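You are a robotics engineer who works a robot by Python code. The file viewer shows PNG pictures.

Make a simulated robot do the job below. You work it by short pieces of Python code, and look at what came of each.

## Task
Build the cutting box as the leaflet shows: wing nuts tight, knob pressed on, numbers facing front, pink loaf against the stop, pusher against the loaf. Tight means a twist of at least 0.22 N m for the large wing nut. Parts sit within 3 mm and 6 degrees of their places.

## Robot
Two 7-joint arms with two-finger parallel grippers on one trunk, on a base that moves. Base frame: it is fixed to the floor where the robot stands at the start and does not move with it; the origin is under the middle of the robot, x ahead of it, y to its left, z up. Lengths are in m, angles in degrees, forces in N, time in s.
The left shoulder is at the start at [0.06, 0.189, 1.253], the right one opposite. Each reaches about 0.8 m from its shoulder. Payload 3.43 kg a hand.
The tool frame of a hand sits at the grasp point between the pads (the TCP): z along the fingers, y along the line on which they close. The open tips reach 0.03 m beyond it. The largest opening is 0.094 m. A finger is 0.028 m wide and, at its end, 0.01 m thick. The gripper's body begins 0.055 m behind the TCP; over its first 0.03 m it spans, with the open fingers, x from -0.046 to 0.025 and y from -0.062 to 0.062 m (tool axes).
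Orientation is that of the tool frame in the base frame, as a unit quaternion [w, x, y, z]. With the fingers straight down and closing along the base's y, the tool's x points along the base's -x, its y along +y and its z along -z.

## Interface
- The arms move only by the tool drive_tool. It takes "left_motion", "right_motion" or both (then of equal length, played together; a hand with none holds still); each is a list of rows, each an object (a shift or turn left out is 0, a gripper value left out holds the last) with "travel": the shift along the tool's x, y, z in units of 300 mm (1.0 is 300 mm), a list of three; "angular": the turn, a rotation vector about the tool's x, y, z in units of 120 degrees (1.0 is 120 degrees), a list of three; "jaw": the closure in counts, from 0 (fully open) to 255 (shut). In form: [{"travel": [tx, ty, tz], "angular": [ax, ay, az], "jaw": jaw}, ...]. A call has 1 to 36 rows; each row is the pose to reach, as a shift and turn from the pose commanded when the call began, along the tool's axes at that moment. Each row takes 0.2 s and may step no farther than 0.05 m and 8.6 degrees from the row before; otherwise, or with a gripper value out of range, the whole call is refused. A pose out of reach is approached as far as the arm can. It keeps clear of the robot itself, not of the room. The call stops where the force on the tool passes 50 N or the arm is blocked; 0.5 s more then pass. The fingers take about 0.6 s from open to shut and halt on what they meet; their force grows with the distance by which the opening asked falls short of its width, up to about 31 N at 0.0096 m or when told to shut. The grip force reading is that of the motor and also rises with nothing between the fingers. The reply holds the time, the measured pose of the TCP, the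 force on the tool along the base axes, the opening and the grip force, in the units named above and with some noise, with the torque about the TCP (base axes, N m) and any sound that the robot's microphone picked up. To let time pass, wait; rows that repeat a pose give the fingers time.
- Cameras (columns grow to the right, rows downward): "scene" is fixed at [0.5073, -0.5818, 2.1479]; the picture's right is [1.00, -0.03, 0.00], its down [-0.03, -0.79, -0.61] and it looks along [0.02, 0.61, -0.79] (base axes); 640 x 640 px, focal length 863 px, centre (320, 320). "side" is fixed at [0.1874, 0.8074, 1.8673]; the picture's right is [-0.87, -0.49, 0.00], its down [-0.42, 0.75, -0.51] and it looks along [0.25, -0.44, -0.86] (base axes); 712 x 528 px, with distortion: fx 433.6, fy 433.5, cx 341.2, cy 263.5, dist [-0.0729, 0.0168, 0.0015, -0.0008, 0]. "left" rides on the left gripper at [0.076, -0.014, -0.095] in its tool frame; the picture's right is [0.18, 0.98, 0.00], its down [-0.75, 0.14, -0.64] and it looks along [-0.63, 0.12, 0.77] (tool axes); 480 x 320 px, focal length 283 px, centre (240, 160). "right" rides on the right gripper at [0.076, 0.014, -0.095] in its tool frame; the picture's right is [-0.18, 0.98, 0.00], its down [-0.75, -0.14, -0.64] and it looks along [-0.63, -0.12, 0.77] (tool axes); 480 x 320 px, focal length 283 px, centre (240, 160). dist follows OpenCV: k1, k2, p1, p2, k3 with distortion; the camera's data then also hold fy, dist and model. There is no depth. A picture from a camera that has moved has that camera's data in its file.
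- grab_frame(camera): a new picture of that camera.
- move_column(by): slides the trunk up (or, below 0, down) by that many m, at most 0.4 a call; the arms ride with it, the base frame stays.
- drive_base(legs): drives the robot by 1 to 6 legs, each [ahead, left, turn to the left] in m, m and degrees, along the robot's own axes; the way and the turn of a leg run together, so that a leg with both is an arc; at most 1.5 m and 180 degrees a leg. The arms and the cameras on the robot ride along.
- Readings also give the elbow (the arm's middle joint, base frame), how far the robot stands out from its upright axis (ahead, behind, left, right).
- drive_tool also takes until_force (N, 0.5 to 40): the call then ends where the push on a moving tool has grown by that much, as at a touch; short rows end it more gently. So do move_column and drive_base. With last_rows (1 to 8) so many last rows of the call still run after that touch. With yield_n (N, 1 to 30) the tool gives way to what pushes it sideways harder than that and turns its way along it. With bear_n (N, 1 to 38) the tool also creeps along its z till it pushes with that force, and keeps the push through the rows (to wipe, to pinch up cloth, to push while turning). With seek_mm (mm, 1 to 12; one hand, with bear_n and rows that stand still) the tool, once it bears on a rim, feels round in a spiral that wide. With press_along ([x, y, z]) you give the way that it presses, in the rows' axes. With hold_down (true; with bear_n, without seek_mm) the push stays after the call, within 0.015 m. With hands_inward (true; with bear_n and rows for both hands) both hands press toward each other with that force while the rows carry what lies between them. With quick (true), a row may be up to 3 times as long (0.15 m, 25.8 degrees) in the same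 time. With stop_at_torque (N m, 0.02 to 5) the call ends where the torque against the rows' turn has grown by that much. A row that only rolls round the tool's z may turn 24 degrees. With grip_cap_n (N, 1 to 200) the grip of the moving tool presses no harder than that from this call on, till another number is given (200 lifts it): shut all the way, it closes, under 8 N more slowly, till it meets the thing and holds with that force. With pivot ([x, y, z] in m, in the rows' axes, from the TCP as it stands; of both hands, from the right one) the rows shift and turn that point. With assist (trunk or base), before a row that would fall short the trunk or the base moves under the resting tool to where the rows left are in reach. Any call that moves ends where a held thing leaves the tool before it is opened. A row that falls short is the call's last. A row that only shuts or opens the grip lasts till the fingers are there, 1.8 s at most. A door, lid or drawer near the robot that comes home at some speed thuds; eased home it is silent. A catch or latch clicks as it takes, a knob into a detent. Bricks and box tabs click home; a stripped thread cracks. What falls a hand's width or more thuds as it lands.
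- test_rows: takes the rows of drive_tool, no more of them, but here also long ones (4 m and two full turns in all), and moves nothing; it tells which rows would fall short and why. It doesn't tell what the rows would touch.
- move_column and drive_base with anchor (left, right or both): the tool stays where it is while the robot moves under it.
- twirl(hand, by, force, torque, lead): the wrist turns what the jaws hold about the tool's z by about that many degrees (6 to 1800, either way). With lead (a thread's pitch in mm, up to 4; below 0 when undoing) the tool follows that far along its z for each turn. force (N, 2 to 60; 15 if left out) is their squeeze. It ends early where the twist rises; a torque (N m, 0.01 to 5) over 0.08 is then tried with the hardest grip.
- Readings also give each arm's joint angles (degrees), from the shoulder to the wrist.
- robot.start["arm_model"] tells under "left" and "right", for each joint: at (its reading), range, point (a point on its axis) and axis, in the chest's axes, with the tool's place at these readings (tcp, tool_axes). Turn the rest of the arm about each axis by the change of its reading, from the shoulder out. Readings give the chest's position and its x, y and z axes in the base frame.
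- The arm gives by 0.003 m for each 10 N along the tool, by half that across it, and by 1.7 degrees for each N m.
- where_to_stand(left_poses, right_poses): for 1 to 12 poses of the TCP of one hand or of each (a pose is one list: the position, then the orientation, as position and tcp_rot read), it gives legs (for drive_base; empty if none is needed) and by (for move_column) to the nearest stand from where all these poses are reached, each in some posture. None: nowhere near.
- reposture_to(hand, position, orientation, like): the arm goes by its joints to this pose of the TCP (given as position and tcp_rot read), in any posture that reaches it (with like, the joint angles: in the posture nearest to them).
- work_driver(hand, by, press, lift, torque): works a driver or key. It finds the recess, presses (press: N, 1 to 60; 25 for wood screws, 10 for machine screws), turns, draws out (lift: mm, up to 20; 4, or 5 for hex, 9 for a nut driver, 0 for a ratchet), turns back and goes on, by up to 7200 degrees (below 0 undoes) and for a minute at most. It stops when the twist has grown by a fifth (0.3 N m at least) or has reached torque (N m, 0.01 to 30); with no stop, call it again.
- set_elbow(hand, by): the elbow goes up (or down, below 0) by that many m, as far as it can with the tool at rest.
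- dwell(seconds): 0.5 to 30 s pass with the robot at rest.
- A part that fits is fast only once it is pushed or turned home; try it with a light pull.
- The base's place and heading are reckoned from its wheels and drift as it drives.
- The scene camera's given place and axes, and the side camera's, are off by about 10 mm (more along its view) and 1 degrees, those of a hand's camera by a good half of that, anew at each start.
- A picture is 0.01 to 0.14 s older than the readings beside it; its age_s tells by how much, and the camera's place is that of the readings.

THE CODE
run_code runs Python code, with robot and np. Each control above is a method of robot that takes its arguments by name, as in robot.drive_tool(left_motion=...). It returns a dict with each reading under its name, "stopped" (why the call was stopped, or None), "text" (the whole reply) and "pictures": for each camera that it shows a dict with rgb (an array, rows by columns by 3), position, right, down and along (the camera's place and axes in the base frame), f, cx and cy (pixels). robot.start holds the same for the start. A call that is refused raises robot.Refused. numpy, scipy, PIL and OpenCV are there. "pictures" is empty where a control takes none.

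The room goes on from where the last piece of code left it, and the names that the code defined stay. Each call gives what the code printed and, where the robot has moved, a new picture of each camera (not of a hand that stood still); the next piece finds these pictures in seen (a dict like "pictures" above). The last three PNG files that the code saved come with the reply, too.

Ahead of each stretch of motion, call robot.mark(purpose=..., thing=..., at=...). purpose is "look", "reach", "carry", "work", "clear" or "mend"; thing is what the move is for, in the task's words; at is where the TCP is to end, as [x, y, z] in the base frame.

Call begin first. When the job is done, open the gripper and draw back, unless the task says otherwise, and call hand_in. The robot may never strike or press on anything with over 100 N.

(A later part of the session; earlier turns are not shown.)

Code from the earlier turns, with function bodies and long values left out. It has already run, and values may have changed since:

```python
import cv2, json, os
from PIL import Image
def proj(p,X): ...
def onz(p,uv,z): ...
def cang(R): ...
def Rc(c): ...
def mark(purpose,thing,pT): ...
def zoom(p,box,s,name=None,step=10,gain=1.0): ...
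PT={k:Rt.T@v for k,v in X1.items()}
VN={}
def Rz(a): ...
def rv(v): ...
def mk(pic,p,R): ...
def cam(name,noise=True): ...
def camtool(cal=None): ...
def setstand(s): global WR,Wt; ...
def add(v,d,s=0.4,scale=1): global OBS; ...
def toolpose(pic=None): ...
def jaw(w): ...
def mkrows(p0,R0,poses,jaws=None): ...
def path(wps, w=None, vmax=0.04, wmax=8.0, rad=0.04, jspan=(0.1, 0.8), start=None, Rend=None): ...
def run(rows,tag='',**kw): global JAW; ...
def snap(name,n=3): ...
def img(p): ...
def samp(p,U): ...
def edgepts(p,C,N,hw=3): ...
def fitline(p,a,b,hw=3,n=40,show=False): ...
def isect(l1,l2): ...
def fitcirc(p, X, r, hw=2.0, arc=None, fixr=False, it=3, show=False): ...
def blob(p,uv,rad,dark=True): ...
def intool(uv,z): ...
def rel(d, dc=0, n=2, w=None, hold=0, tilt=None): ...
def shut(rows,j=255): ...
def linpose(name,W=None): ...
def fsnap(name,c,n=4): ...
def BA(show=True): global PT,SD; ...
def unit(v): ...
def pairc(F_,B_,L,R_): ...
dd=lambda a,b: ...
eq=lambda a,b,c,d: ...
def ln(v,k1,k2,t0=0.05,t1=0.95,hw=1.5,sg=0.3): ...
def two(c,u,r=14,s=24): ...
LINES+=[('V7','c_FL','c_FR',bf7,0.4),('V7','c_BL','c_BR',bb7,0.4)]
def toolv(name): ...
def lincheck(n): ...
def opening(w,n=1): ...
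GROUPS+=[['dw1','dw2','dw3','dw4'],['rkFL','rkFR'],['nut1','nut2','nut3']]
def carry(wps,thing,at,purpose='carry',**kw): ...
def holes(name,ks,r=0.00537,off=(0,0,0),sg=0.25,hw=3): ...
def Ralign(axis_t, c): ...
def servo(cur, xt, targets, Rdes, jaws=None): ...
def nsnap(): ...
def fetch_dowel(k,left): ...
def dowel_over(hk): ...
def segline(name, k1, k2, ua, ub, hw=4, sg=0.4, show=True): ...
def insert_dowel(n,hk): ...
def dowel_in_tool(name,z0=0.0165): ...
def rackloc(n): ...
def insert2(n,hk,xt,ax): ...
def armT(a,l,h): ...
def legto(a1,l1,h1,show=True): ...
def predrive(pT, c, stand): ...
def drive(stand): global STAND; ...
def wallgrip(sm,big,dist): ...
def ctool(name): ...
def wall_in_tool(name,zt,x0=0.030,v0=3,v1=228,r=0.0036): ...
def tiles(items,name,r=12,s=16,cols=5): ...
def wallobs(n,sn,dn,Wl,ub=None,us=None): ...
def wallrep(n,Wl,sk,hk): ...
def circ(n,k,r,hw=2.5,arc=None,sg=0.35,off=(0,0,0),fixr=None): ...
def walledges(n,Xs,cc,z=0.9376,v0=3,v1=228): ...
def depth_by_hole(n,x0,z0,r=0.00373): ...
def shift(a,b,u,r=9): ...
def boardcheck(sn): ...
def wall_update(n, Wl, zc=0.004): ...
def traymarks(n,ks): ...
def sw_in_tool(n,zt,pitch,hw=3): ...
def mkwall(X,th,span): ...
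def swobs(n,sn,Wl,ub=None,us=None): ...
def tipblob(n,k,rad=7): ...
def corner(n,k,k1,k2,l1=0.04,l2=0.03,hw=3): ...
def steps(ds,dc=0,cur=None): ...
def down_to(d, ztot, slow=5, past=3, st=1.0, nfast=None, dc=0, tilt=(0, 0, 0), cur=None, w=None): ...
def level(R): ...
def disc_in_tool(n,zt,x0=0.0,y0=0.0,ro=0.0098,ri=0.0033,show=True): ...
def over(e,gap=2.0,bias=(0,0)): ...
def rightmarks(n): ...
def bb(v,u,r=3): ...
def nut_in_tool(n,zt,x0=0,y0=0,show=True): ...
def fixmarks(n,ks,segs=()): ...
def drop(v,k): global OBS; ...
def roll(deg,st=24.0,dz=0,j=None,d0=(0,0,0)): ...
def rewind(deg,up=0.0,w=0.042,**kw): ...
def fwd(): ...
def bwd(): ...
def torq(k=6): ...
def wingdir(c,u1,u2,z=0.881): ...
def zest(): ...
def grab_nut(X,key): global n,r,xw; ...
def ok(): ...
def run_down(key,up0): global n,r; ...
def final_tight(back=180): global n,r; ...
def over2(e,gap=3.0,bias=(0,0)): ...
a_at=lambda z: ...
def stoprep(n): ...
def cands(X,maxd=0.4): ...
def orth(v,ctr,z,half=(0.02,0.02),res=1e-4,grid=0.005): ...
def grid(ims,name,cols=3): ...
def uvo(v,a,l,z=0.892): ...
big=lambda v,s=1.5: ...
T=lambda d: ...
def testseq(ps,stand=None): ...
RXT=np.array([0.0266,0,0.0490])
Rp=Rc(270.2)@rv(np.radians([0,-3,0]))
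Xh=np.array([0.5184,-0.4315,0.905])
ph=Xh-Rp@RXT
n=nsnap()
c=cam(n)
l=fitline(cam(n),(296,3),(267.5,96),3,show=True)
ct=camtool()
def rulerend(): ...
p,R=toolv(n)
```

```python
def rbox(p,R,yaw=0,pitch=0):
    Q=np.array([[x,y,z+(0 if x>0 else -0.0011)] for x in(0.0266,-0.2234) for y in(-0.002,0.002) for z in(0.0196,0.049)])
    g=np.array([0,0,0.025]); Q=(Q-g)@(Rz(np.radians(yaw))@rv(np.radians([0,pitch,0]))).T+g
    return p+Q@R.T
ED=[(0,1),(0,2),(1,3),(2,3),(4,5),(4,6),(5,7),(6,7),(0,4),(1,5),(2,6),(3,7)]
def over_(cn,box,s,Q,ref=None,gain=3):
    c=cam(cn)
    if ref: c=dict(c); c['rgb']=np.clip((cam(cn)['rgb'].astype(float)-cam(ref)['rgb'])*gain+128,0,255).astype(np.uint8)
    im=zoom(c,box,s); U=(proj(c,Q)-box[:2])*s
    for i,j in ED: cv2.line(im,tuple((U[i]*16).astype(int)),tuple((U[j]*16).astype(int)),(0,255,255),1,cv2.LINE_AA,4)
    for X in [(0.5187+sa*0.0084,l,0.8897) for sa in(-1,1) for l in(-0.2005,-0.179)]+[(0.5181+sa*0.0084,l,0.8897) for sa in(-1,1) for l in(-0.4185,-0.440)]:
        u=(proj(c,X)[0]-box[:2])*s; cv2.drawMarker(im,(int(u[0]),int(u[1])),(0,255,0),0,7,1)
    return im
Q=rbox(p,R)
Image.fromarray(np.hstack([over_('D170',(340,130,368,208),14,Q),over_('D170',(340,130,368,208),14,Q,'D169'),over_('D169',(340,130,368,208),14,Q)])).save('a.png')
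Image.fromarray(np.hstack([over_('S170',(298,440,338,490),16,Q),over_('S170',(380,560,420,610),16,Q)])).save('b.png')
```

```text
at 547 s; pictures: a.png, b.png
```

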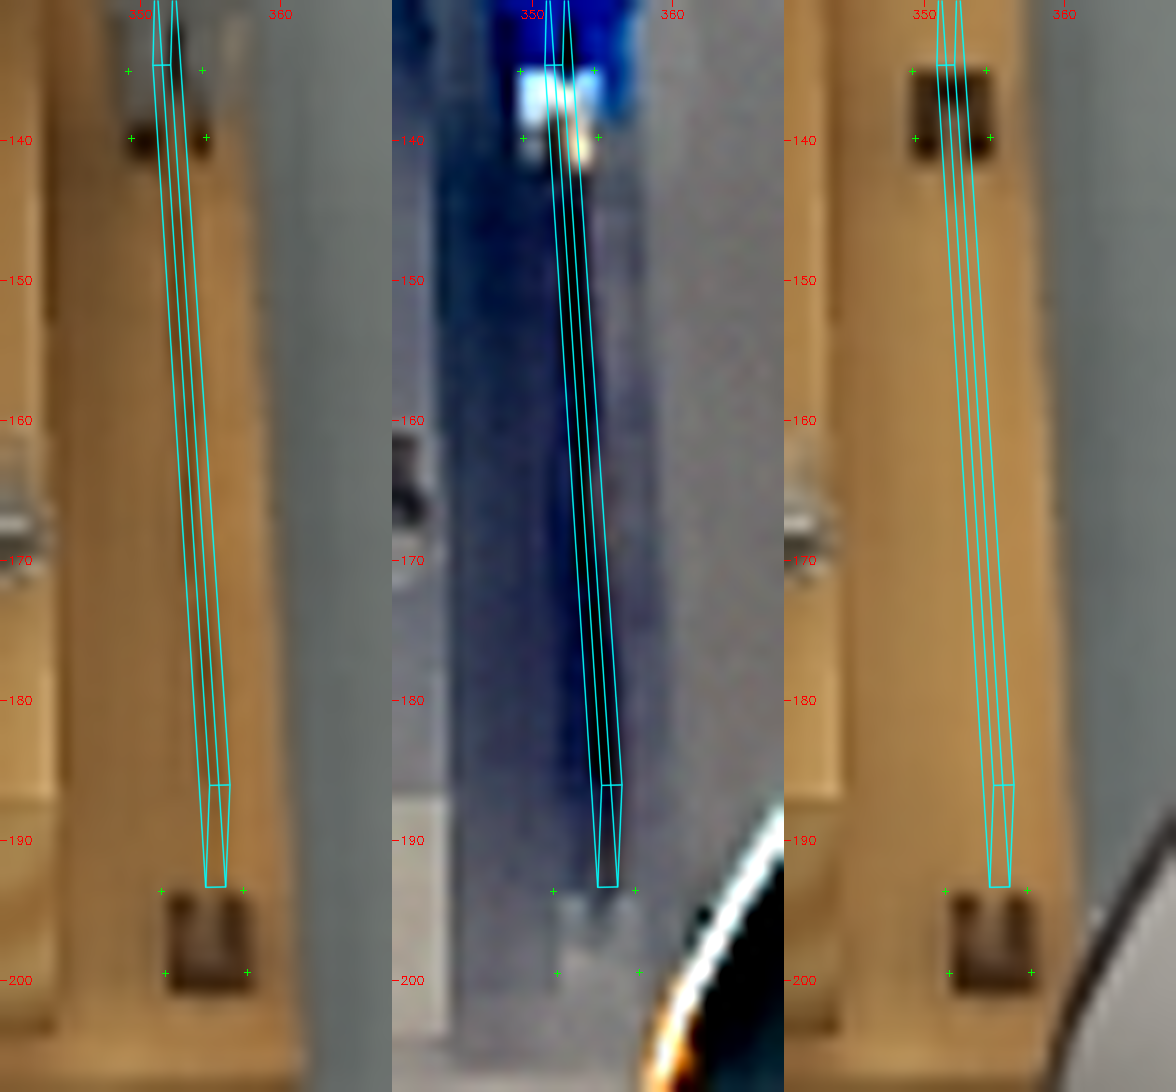

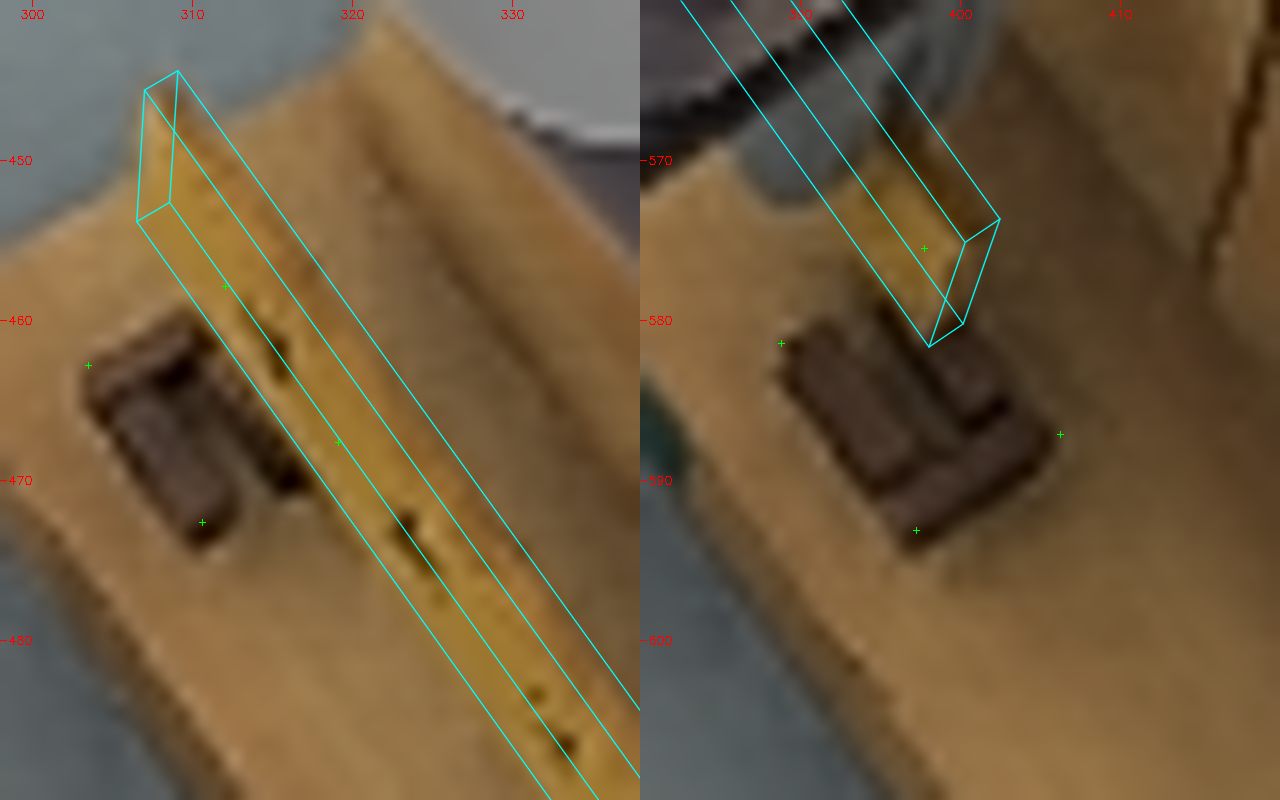

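```python
def edge_off(cn,A,B,t0,t1,wts,hw=2.0,n=80,mode='grad'):
    c=cam(cn); t=np.linspace(t0,t1,n); X=A+(B-A)*t[:,None]; U=proj(c,X); Ua=proj(c,X+[0.001,0,0]); d=U[-1]-U[0]; d/=np.linalg.norm(d); N=np.array([-d[1],d[0]])
    k=(Ua-U)@N; s=np.arange(-hw,hw+1e-9,0.05); I=samp(c,U[:,None,:]+s[None,:,None]*N)@np.array(wts)
    m=n//8; out=[]
    for i in range(8):
        g=I[i*m:(i+1)*m].mean(0)
        if mode=='grad':
            gg=np.abs(np.gradient(g)); w=np.clip(gg-0.5*gg.max(),0,None)
        else:
            g=g-np.linspace(g[0],g[-1],len(g)); w=np.clip(-g-0.4*(-g).max(),0,None)
        out.append((s@w/w.sum())/k[i*m:(i+1)*m].mean())
    out=np.array(out); tt=t.reshape(8,-1).mean(1); f=np.polyfit(tt,out,1); L=np.linalg.norm(B-A)*1e3
    print(cn,'a-offset mm',out.round(2),'at ends',np.polyval(f,[0,1]).round(2),'slope deg %.3f'%np.degrees(f[0]/L)); return f
edge_off('S170',Q[3],Q[7],0.42,0.88,[0.3,0.5,-1])
edge_off('S170',Q[0],Q[4],0.45,0.92,[0.8,0,-1])
edge_off('S170',PT['c_FR'],PT['c_FL'],0.65,0.98,[.3,.59,.11],hw=1.6)
edge_off('D170',(Q[0]+Q[1])/2,(Q[4]+Q[5])/2,0.2,0.85,[.3,.59,.11],mode='dark',hw=2.2)
edge_off('D170',PT['c_FR'],PT['c_FL'],0.45,0.95,[1,0,-1],hw=2)
edge_off('D165',PT['c_FR'],PT['c_FL'],0.1,0.95,[1,0,-1],hw=2)
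print(cam('D170')['position'],cam('S170')['position'])
```

```text
S170 a-offset mm [-0.54 -0.89 -0.18 -0.48 -0.18 -0.44 -0.32 -0.45] at ends [-0.84 -0.21] slope deg 0.144
S170 a-offset mm [-0.93 -1.03 -0.88 -1.   -0.91 -0.87 -0.87 -0.69] at ends [-1.26 -0.73] slope deg 0.120
S170 a-offset mm [-0.99 -0.88 -0.78 -0.89 -1.01 -0.95 -1.12 -1.03] at ends [-0.48 -1.07] slope deg -0.084
D170 a-offset mm [-1.59 -1.87 -1.2  -1.84 -1.16 -0.44 -1.22 -1.69] at ends [-1.79 -0.99] slope deg 0.184
D170 a-offset mm [-0.36 -0.78 -0.63 -0.7  -0.83 -0.54 -0.96 -1.06] at ends [ 0.01 -1.05] slope deg -0.153
D165 a-offset mm [-0.19 -0.54 -0.79 -0.51 -0.73 -0.79 -0.65 -1.  ] at ends [-0.27 -0.99] slope deg -0.103
[0.5749 0.6003 1.8659] [ 0.1448 -0.7605  2.1617]
at 547 s; pictures: none, as the robot has not moved
```

```python
cur=toolv(n); p,R=cur; X0=p+R@RXT; X1=np.array([0.5182,-0.4328,0.8925])
Rd=Rz(np.radians(-0.35))@R
tg=[(X0+(X1-X0)*np.array([a,a,b]),1) for a,b in[(0.33,0.16),(0.77,0.42),(1,0.73),(1,1)]]
mark('carry','ruler',(0.5182,-0.408,0.931))
run(servo(cur,RXT,tg,Rd),'lower')
n=nsnap(); fsnap('S171','scene',8); print(n); tiles([(n,(252,52))],'a.png',r=36,s=12,cols=1)
print(proj(cam(n),[PT[k] for k in('kF','kB','kFi','WF','XF')]))
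```

```text
lower | t 547.9 stop: None | T [ 0.5182 -0.4062  0.9418] c 269.98 tilt [-0.01  3.18] F [ 1.2 -0.5  0.2] M [-0.02 -0.02 -0.01] w 0.0029 g 31.1 j7 155.4
    cam-derived [ 0.5166 -0.409   0.9408] c 269.91 tilt [-0.01  3.12] rows 4
V171
[[255.4218  80.9879]
 [223.3925  75.4267]
 [245.7245  79.4954]
 [117.2956 172.4707]
 [101.0437  47.3356]]
at 548 s; pictures: scene, left, side, a.png
```

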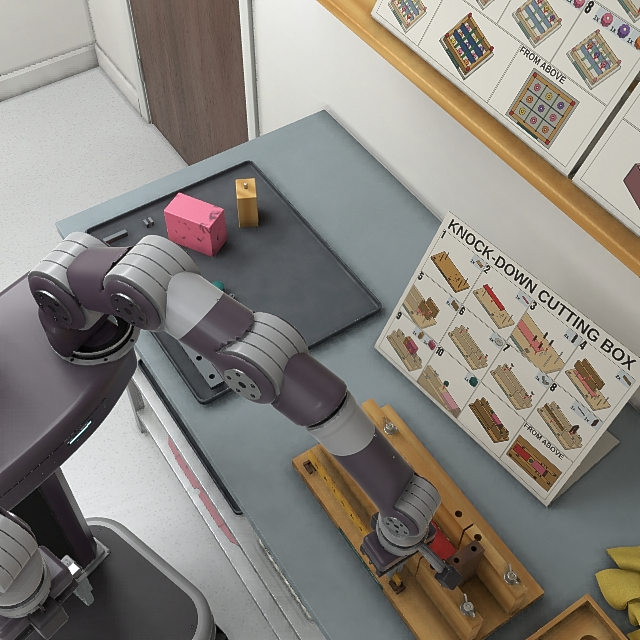

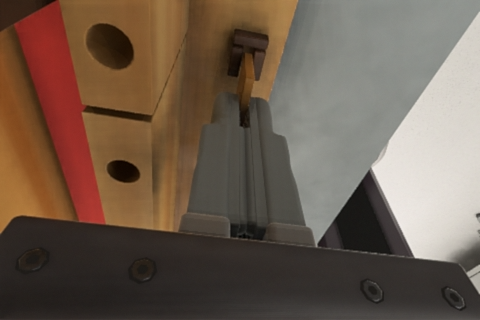

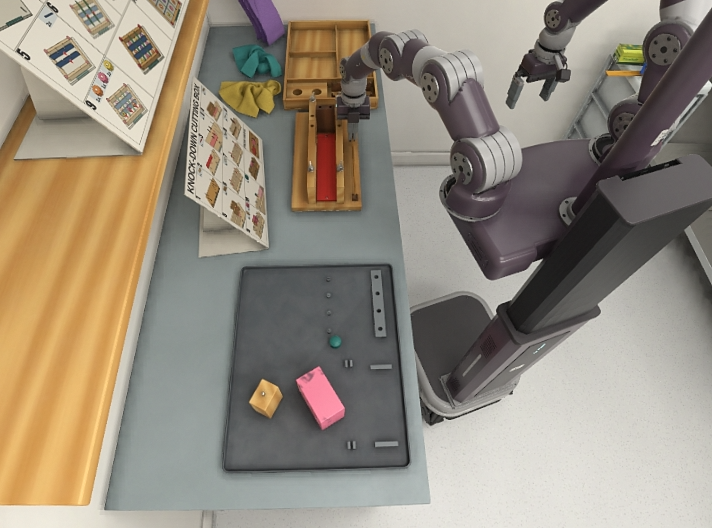

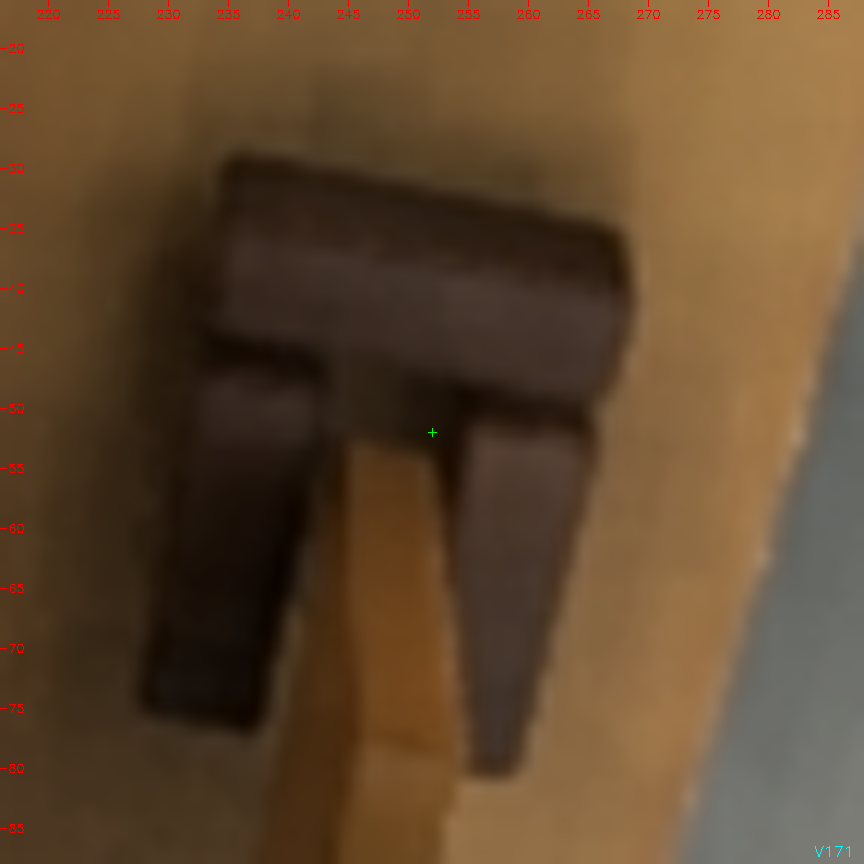

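```python
add(n,{'kF':(259.2,81.2),'kB':(227.3,75.4)},0.4)
circ(n,'WF',0.0054,hw=7); circ(n,'XF',0.0054,hw=8)
l=fitline(cam(n),(298,4),(270.5,91),3,show=True); LINES.append((n,'c_FL','c_FR',l,0.3))
BA(show=False); p,R=toolv(n); print(p,cang(R),np.degrees(R[:2,2]),'corner',p+R@RXT, VN[n]*1e3)
Q=rbox(p,R); print('far bottom',(Q[5]+Q[7])/2)
edge_off('S171',Q[3],Q[7],0.42,0.84,[0.3,0.5,-1]); edge_off('S171',Q[0],Q[4],0.45,0.92,[0.8,0,-1])
grid([orth(n,(0.519,-0.428),0.890)],'a.png',cols=1)
```

```text
circ [ 0.5572 -0.4099  0.957 ] d 11.18 mm mad 0.05 mm
circ [ 0.5566 -0.4541  0.9571] d 11.09 mm mad 0.05 mm
line mad 0.1 g 18.1
[ 0.5184 -0.4089  0.9413] 269.9148387869195 [0.0054 3.1165] corner [ 0.5184 -0.4328  0.8909] [ 1.1049  0.0898  0.5042 -0.1195 -0.3092 -0.5629]
far bottom [ 0.5188 -0.1832  0.9056]
S171 a-offset mm [-0.39  0.15 -0.09  0.17 -0.1  -0.29 -0.02  0.08] at ends [-0.27  0.06] slope deg 0.077
S171 a-offset mm [-1.16 -0.88 -0.6  -1.08 -0.91 -0.69 -0.68 -0.77] at ends [-1.34 -0.62] slope deg 0.165
at 548 s; pictures: a.png
```

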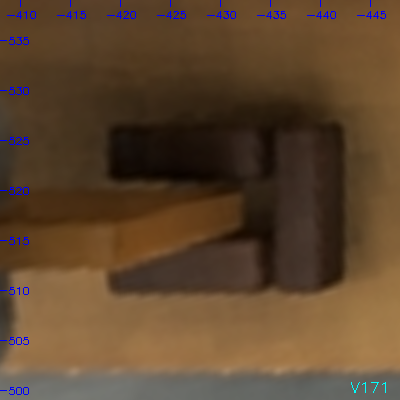

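```python
mark('carry','ruler',(0.5182,-0.408,0.931))
run(steps([(0,0,-1.5),(0,-0.2,-3),(0,-0.7,-4.5),(0,-1.3,-6)],dc=0.13,cur=toolv(n)),'in',until_force=4)
n=nsnap(); fsnap('S172','scene',8); print(n); tiles([(n,(252,52))],'a.png',r=36,s=12,cols=1)
print(proj(cam(n),[PT[k] for k in('kF','kB','kFi','WF','XF')]))
```

```text
in | t 549.1 stop: None | T [ 0.5194 -0.4098  0.9357] c 269.86 tilt [-0.17  3.22] F [-1.8  1.   0.2] M [ 0.    0.07 -0.01] w 0.0029 g 31.0 j7 155.2
    cam-derived [ 0.5173 -0.4101  0.9354] c 269.96 tilt [-0.05  3.25] rows 4
V172
[[256.9111  88.1015]
 [224.1731  82.4295]
 [246.9726  86.5687]
 [115.0175 186.4397]
 [ 96.995   61.9222]]
at 549 s; pictures: scene, left, side, a.png
```

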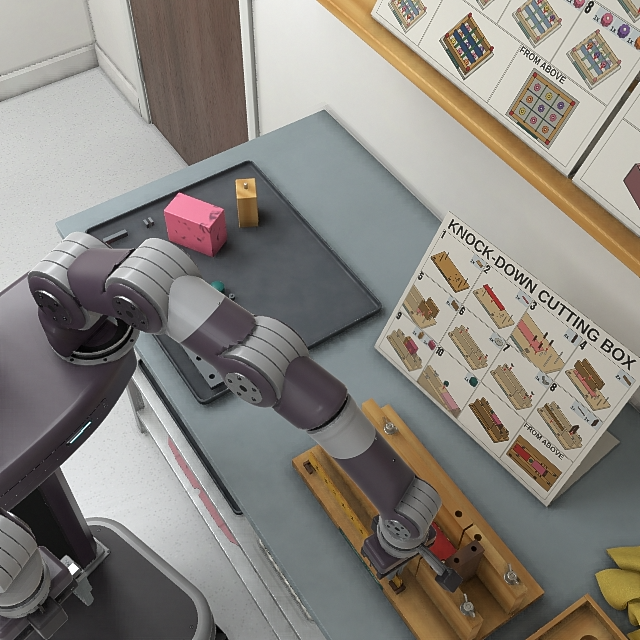

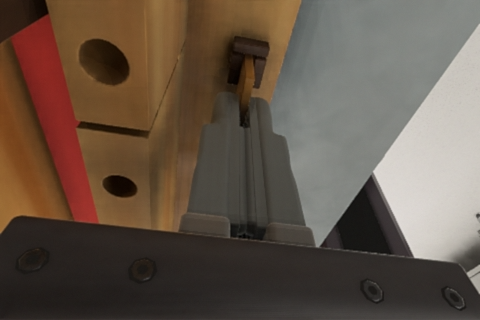

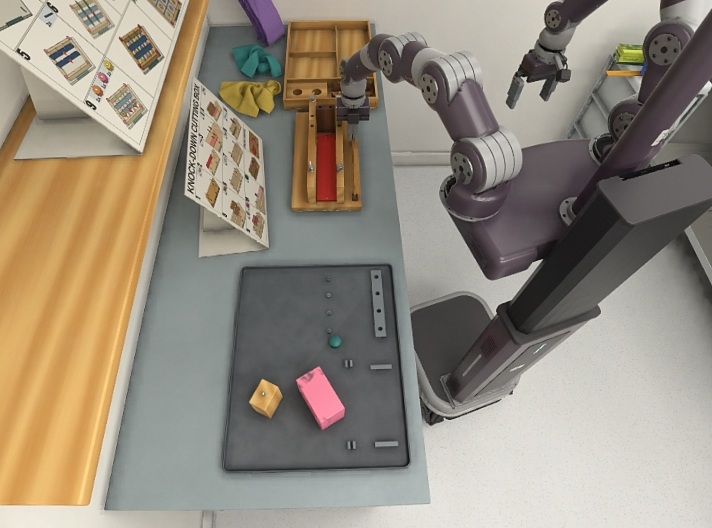

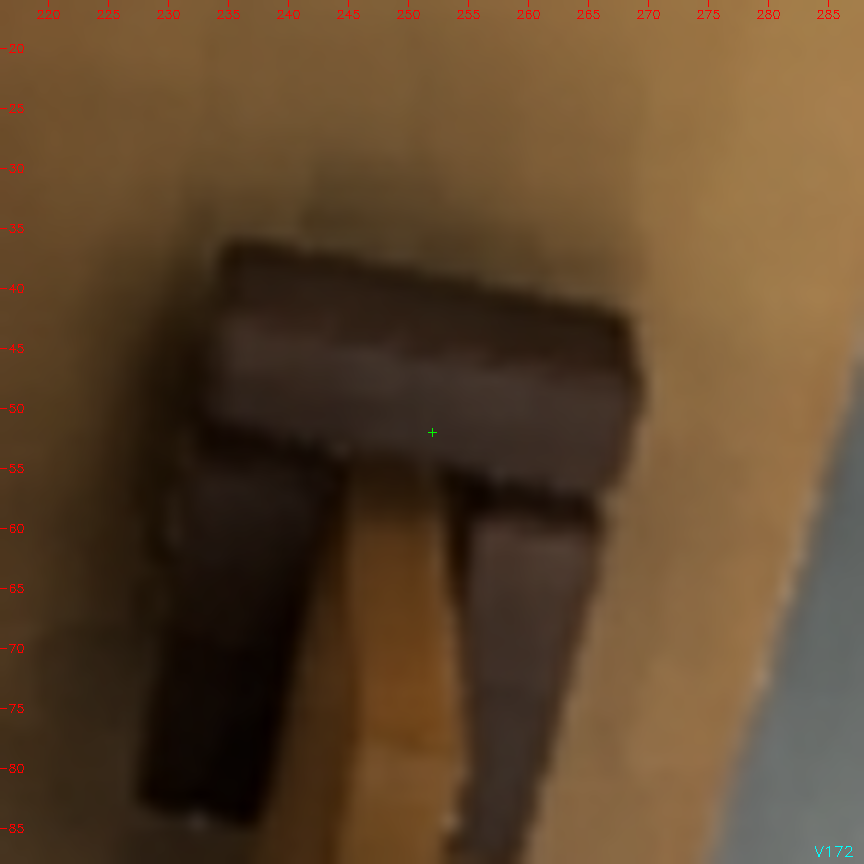

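```python
add(n,{'kB':(227.3,82.9)},0.4)
circ(n,'WF',0.0054,hw=7); circ(n,'XF',0.0054,hw=8)
l=fitline(cam(n),(301,4),(273.5,94),3,show=True); LINES.append((n,'c_FL','c_FR',l,0.3))
BA(show=False); p,R=toolv(n); print(p,cang(R),np.degrees(R[:2,2]),'corner',p+R@RXT, VN[n]*1e3)
Q=rbox(p,R); print('far bottom',(Q[5]+Q[7])/2)
edge_off('S172',Q[3],Q[7],0.42,0.84,[0.3,0.5,-1]); edge_off('S172',Q[0],Q[4],0.45,0.92,[0.8,0,-1])
grid([orth(n,(0.519,-0.428),0.890)],'a.png',cols=1)
Image.fromarray(np.hstack([over_('S172',(298,440,338,490),16,Q),zoom(cam('S172'),(298,440,338,490),16)])).save('b.png')
# where do the clips sit in the scene camera, against the map?
for cn in('S166',):
    for a0,l0,l1 in((0.5187-0.0084,-0.199,-0.181),(0.5181-0.0084,-0.439,-0.420)):
        edge_off(cn,np.array([a0,l0,0.882]),np.array([a0,l1,0.882]),0.05,0.95,[.3,.59,.11],hw=1.6)
    for a0,l0,l1 in((0.5187+0.0084,-0.199,-0.181),(0.5181+0.0084,-0.439,-0.420)):
        edge_off(cn,np.array([a0,l0,0.8897]),np.array([a0,l1,0.8897]),0.05,0.95,[.3,.59,.11],hw=1.6)
```

```text
circ [ 0.5576 -0.4093  0.957 ] d 11.26 mm mad 0.04 mm
circ [ 0.557  -0.4537  0.9571] d 11.14 mm mad 0.05 mm
line mad 0.09 g 17.0
[ 0.5187 -0.4103  0.9357] 269.93082286344435 [-0.0616  3.2436] corner [ 0.5186 -0.4341  0.8853] [ 1.08   -0.1485  0.3699 -0.0896  0.2941 -0.7306]
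far bottom [ 0.5189 -0.1845  0.9006]
S172 a-offset mm [-0.21  0.23 -0.2  -0.2  -0.18 -0.37  0.02  0.2 ] at ends [-0.28  0.03] slope deg 0.070
S172 a-offset mm [-0.87 -1.21 -0.81 -0.98 -1.22 -0.84 -0.99 -0.79] at ends [-1.14 -0.88] slope deg 0.060
S166 a-offset mm [-0.91 -1.27 -1.29 -1.29 -0.78 -0.69 -0.57 -0.77] at ends [-1.3  -0.59] slope deg 2.243
S166 a-offset mm [-0.19 -0.16 -0.14 -0.23 -0.31 -0.13 -0.12 -0.3 ] at ends [-0.16 -0.23] slope deg -0.198
S166 a-offset mm [-0.93 -1.16 -1.25 -0.9  -0.84 -1.05 -1.42 -1.59] at ends [-0.87 -1.42] slope deg -1.745
S166 a-offset mm [-0.43 -1.47 -0.15 -0.25 -0.46 -0.48 -0.5  -0.49] at ends [-0.69 -0.36] slope deg 0.989
at 549 s; pictures: a.png, b.png
```

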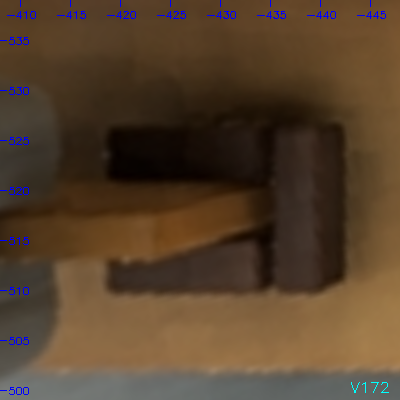

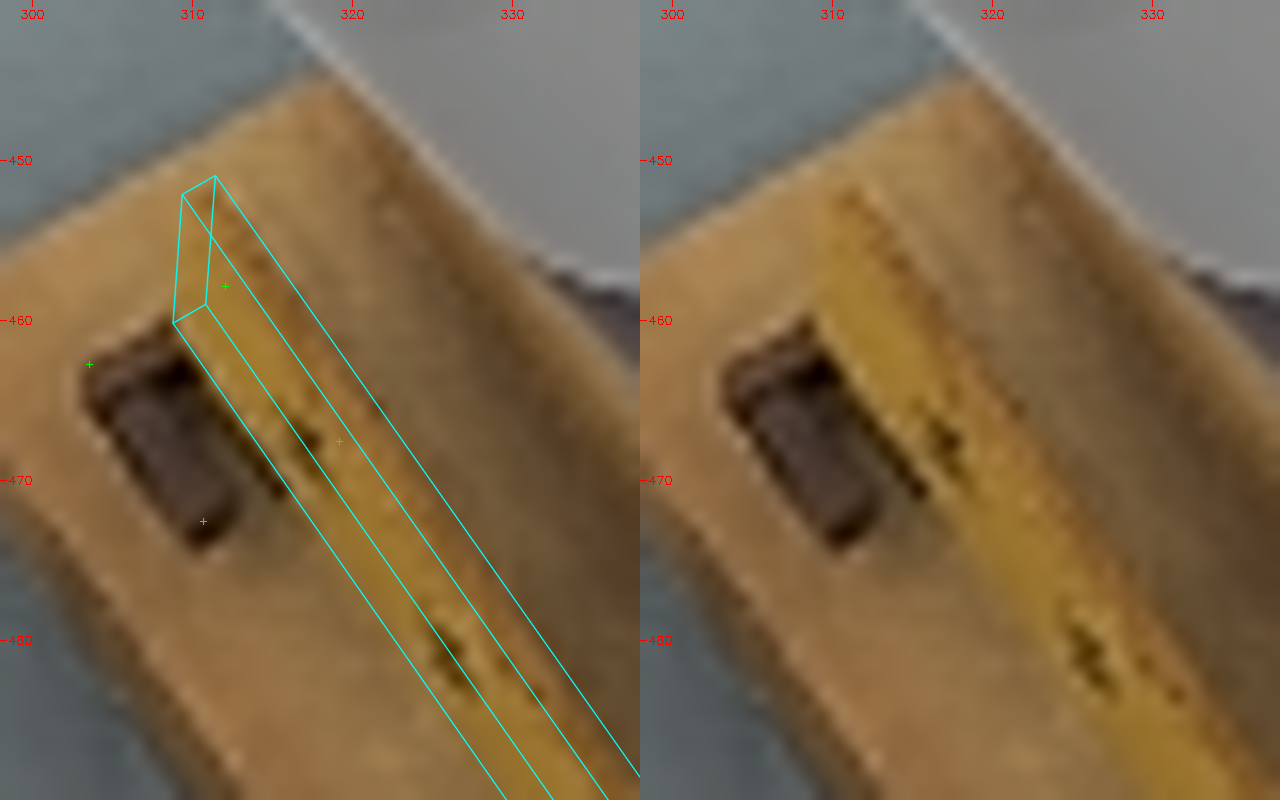

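```python
cur=toolv(n); p,R=cur; X0=p+R@RXT
Rd=Rz(np.radians(0.22))@R@rv(np.radians([0,1.7,0]))
run(servo(cur,RXT,[(X0+[-0.0003,-0.0007,-0.001],4)],Rd),'level1',until_force=4)
def rlook():
    global n,p,R,Q
    n=nsnap(); sn='S'+n[1:]; fsnap(sn,'scene',8)
    circ(n,'WF',0.0054,hw=7); circ(n,'XF',0.0054,hw=8); BA(show=False)
    c=cam(n); U=proj(c,np.linspace(PT['c_FR'],PT['c_FL'],400)); a=U[np.abs(U[:,1]-4).argmin()]; b=U[np.abs(U[:,1]-92).argmin()]
    LINES.append((n,'c_FL','c_FR',fitline(c,a,b,3,show=True),0.3)); BA(show=False)
    p,R=toolv(n); Q=rbox(p,R); print(n,p,cang(R),np.degrees(R[:2,2]),'corner',p+R@RXT,'far bottom',(Q[5]+Q[7])/2)
    edge_off(sn,Q[3],Q[7],0.42,0.82,[0.3,0.5,-1]); edge_off(sn,Q[0],Q[4],0.45,0.92,[0.8,0,-1])
    tiles([(n,(252,62))],'a.png',r=36,s=12,cols=1)
    Image.fromarray(np.hstack([over_(sn,(298,445,333,485),18,Q),zoom(cam(sn),(298,445,333,485),18)])).save('b.png')
rlook()
```

```text
level1 | t 550.2 stop: None | T [ 0.519  -0.4087  0.9347] c 270.29 tilt [0.26 1.36] F [-1.2  0.8  0. ] M [ 0.02  0.04 -0.03] w 0.0029 g 31.0 j7 155.2
    cam-derived [ 0.5187 -0.4103  0.9333] c 270.23 tilt [0.33 1.53] rows 4
circ [ 0.5595 -0.4104  0.957 ] d 11.21 mm mad 0.03 mm
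circ [ 0.5589 -0.4545  0.9571] d 11.11 mm mad 0.05 mm
line mad 0.13 g 17.1
V173 [ 0.5182 -0.4097  0.9338] 270.2071374960293 [0.3197 1.5354] corner [ 0.5185 -0.435   0.8841] far bottom [ 0.5176 -0.1851  0.8919]
S173 a-offset mm [-0.2   0.28 -0.16  0.55 -0.29 -0.25  0.14  0.41] at ends [-0.31  0.28] slope deg 0.135
S173 a-offset mm [-0.91 -1.16 -0.93 -1.13 -0.9  -0.86 -0.8  -0.57] at ends [-1.54 -0.62] slope deg 0.211
at 550 s; pictures: scene, side, a.png, b.png
```

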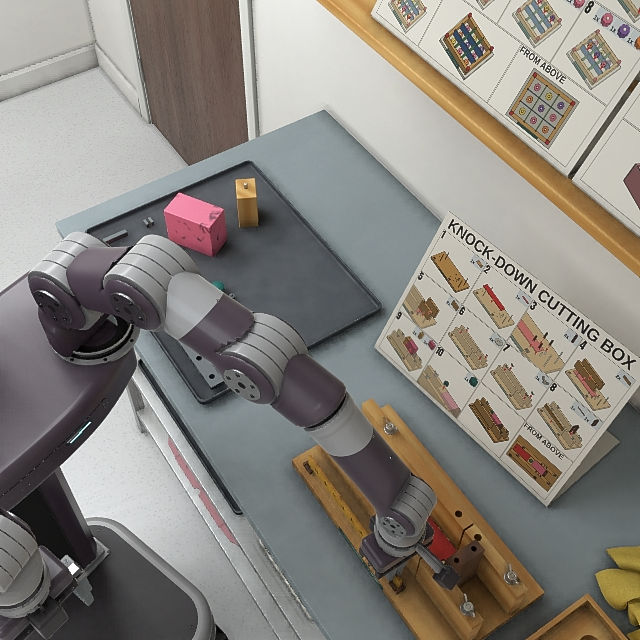

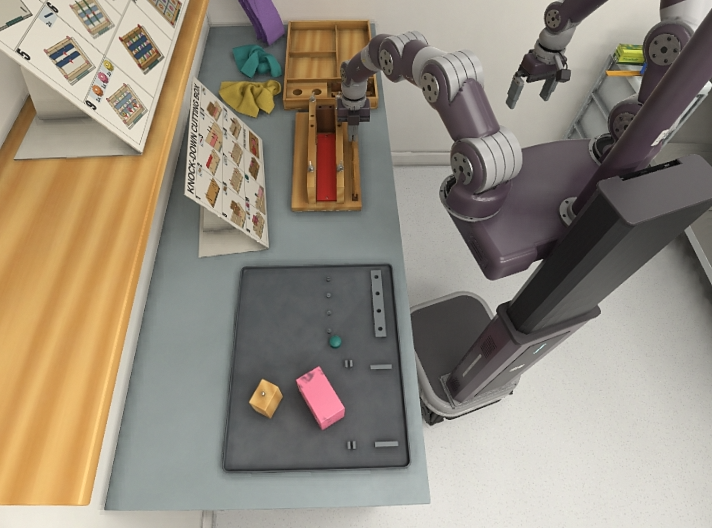

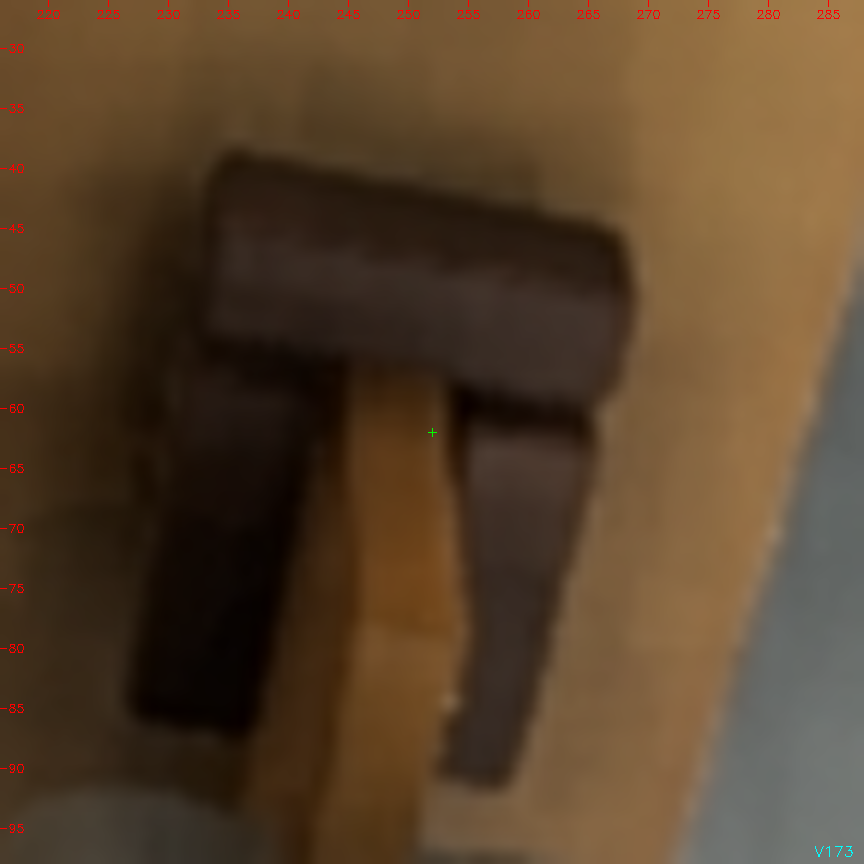

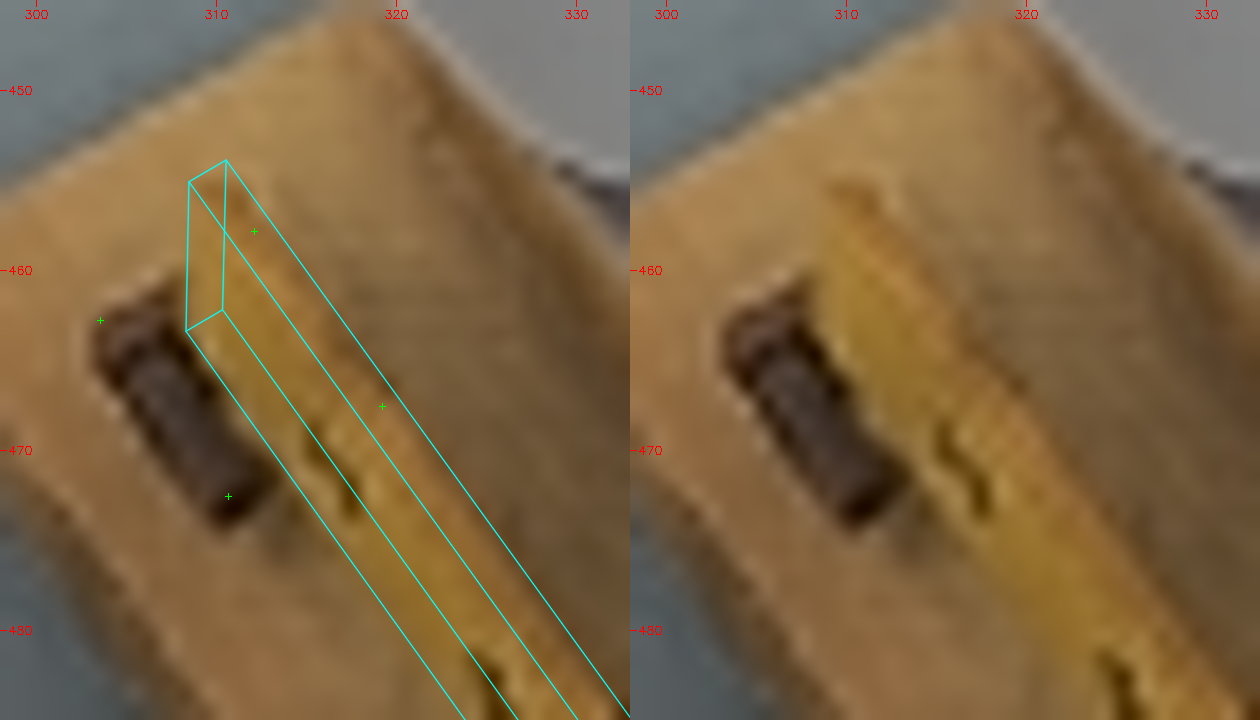

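```python
cur=toolv(n); p,R=cur; X0=p+R@RXT
Rd=R@rv(np.radians([0,1.7,0]))
run(servo(cur,RXT,[(X0+[0,0,-0.001],4)],Rd),'level2',until_force=4)
rlook()
```

```text
level2 | t 551.3 stop: None | T [ 0.5189 -0.4077  0.9341] c 270.18 tilt [0.04 0.16] F [ 0.2  1.7 -0.4] M [0.01 0.   0.01] w 0.0029 g 31.0 j7 153.8
    cam-derived [ 0.5187 -0.4083  0.9325] c 270.22 tilt [-0.05  0.19] rows 4
circ [ 0.5595 -0.4089  0.957 ] d 11.25 mm mad 0.03 mm
circ [ 0.559  -0.4532  0.957 ] d 11.15 mm mad 0.03 mm
line mad 0.14 g 17.3
V174 [ 0.5184 -0.4087  0.9325] 270.18224991194296 [-0.0174  0.1931] corner [ 0.5185 -0.4352  0.8834] far bottom [ 0.5177 -0.1852  0.8854]
S174 a-offset mm [-0.33  0.33 -0.13  0.4   0.01  0.13  0.1   0.37] at ends [-0.49  0.48] slope deg 0.223
S174 a-offset mm [-0.47 -1.27 -0.64 -0.7  -0.56 -0.69 -0.75 -0.39] at ends [-1.12 -0.48] slope deg 0.145
at 551 s; pictures: scene, side, a.png, b.png
```

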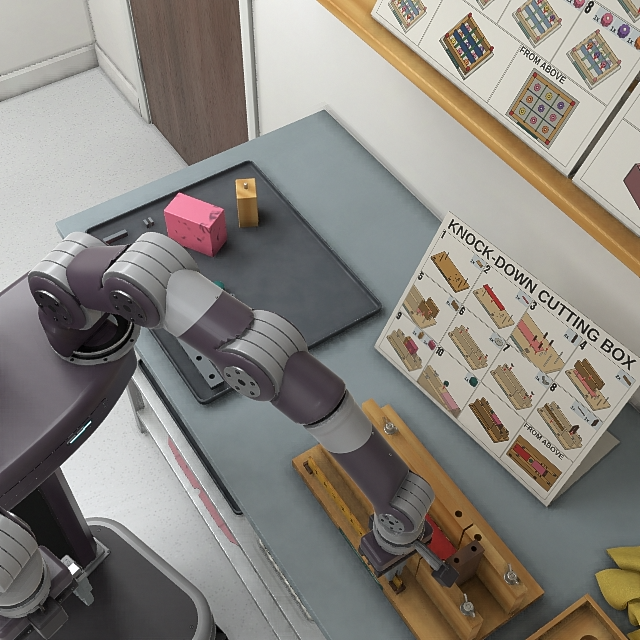

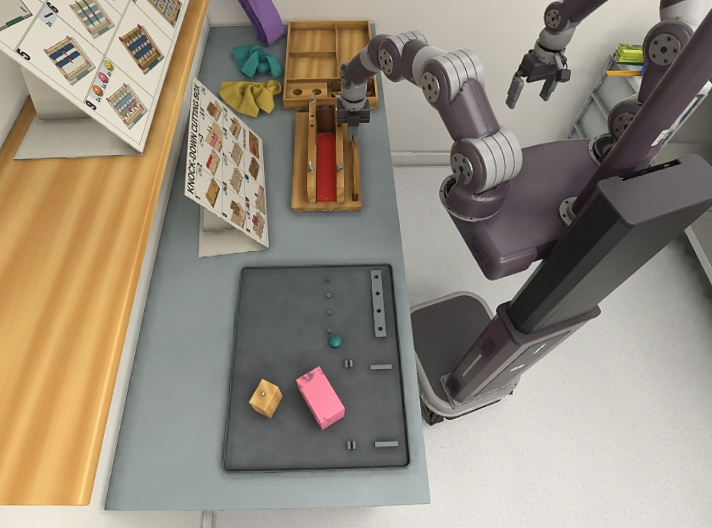

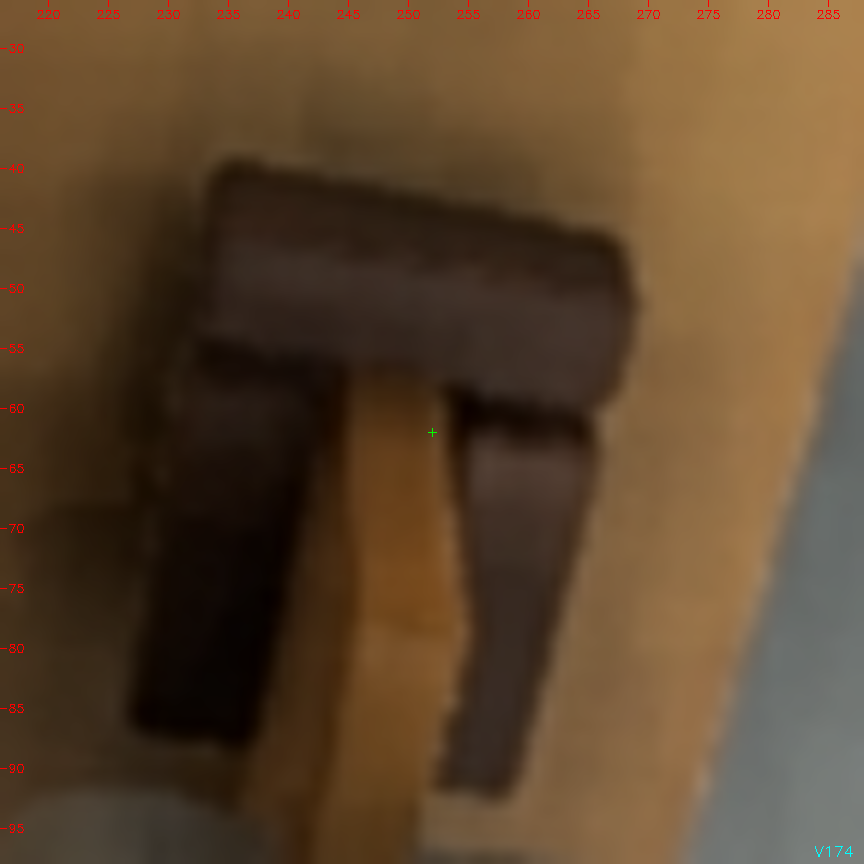

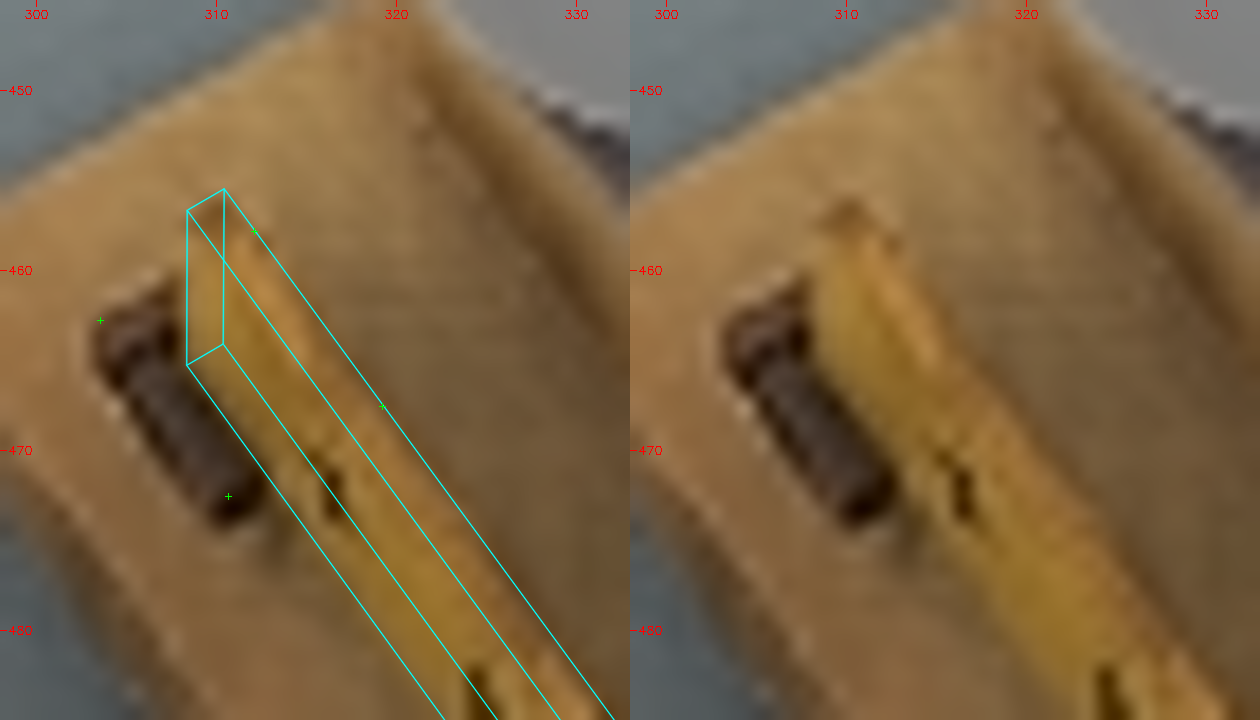

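```python
cur=toolv(n); p,R=cur; X0=p+R@RXT
Rd=R@rv(np.radians([0,0.4,0]))
mark('work','ruler',(0.5184,-0.4085,0.931))
run(servo(cur,RXT,[(X0+[0,0.0003,-0.0012],2),(X0+[0,0.0003,-0.004],4)],Rd),'seat',until_force=3)
rlook()
```

```text
seat | t 553.0 stop: stopped in row 6 (left hand): the force on the tool changed by as much as was asked; the commanded pose now lies on the row's line, as far along as the tool got | T [ 0.5181 -0.4073  0.9331] c 270.27 tilt [ 0.12 -0.2 ] F [ 0.1  0.  -0.7] M [-0.08 -0.02  0.  ] w 0.0029 g 31.9 j7 153.5
    ["stopped in row 6 (left hand): the force on the tool changed by as much as was asked; the commanded pose now lies on the row's line, as far along as the tool got"]
    cam-derived [ 0.5181 -0.4073  0.9321] c 270.24 tilt [ 0.11 -0.37] rows 6
circ [ 0.5596 -0.407   0.957 ] d 11.58 mm mad 0.04 mm
circ [ 0.5591 -0.4524  0.957 ] d 11.44 mm mad 0.04 mm
line mad 0.12 g 16.7
V175 [ 0.5182 -0.4081  0.9309] 270.17965806956124 [ 0.1012 -0.3973] corner [ 0.5183 -0.435   0.8821] far bottom [ 0.5176 -0.185   0.8815]
S175 a-offset mm [-0.07  0.1  -0.26  0.18 -0.09  0.2   0.24  0.67] at ends [-0.9   0.74] slope deg 0.376
S175 a-offset mm [-0.6  -0.83 -0.7  -0.6  -0.47 -0.74 -0.65 -0.27] at ends [-1.05 -0.4 ] slope deg 0.147
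at 553 s; pictures: scene, side, a.png, b.png
```

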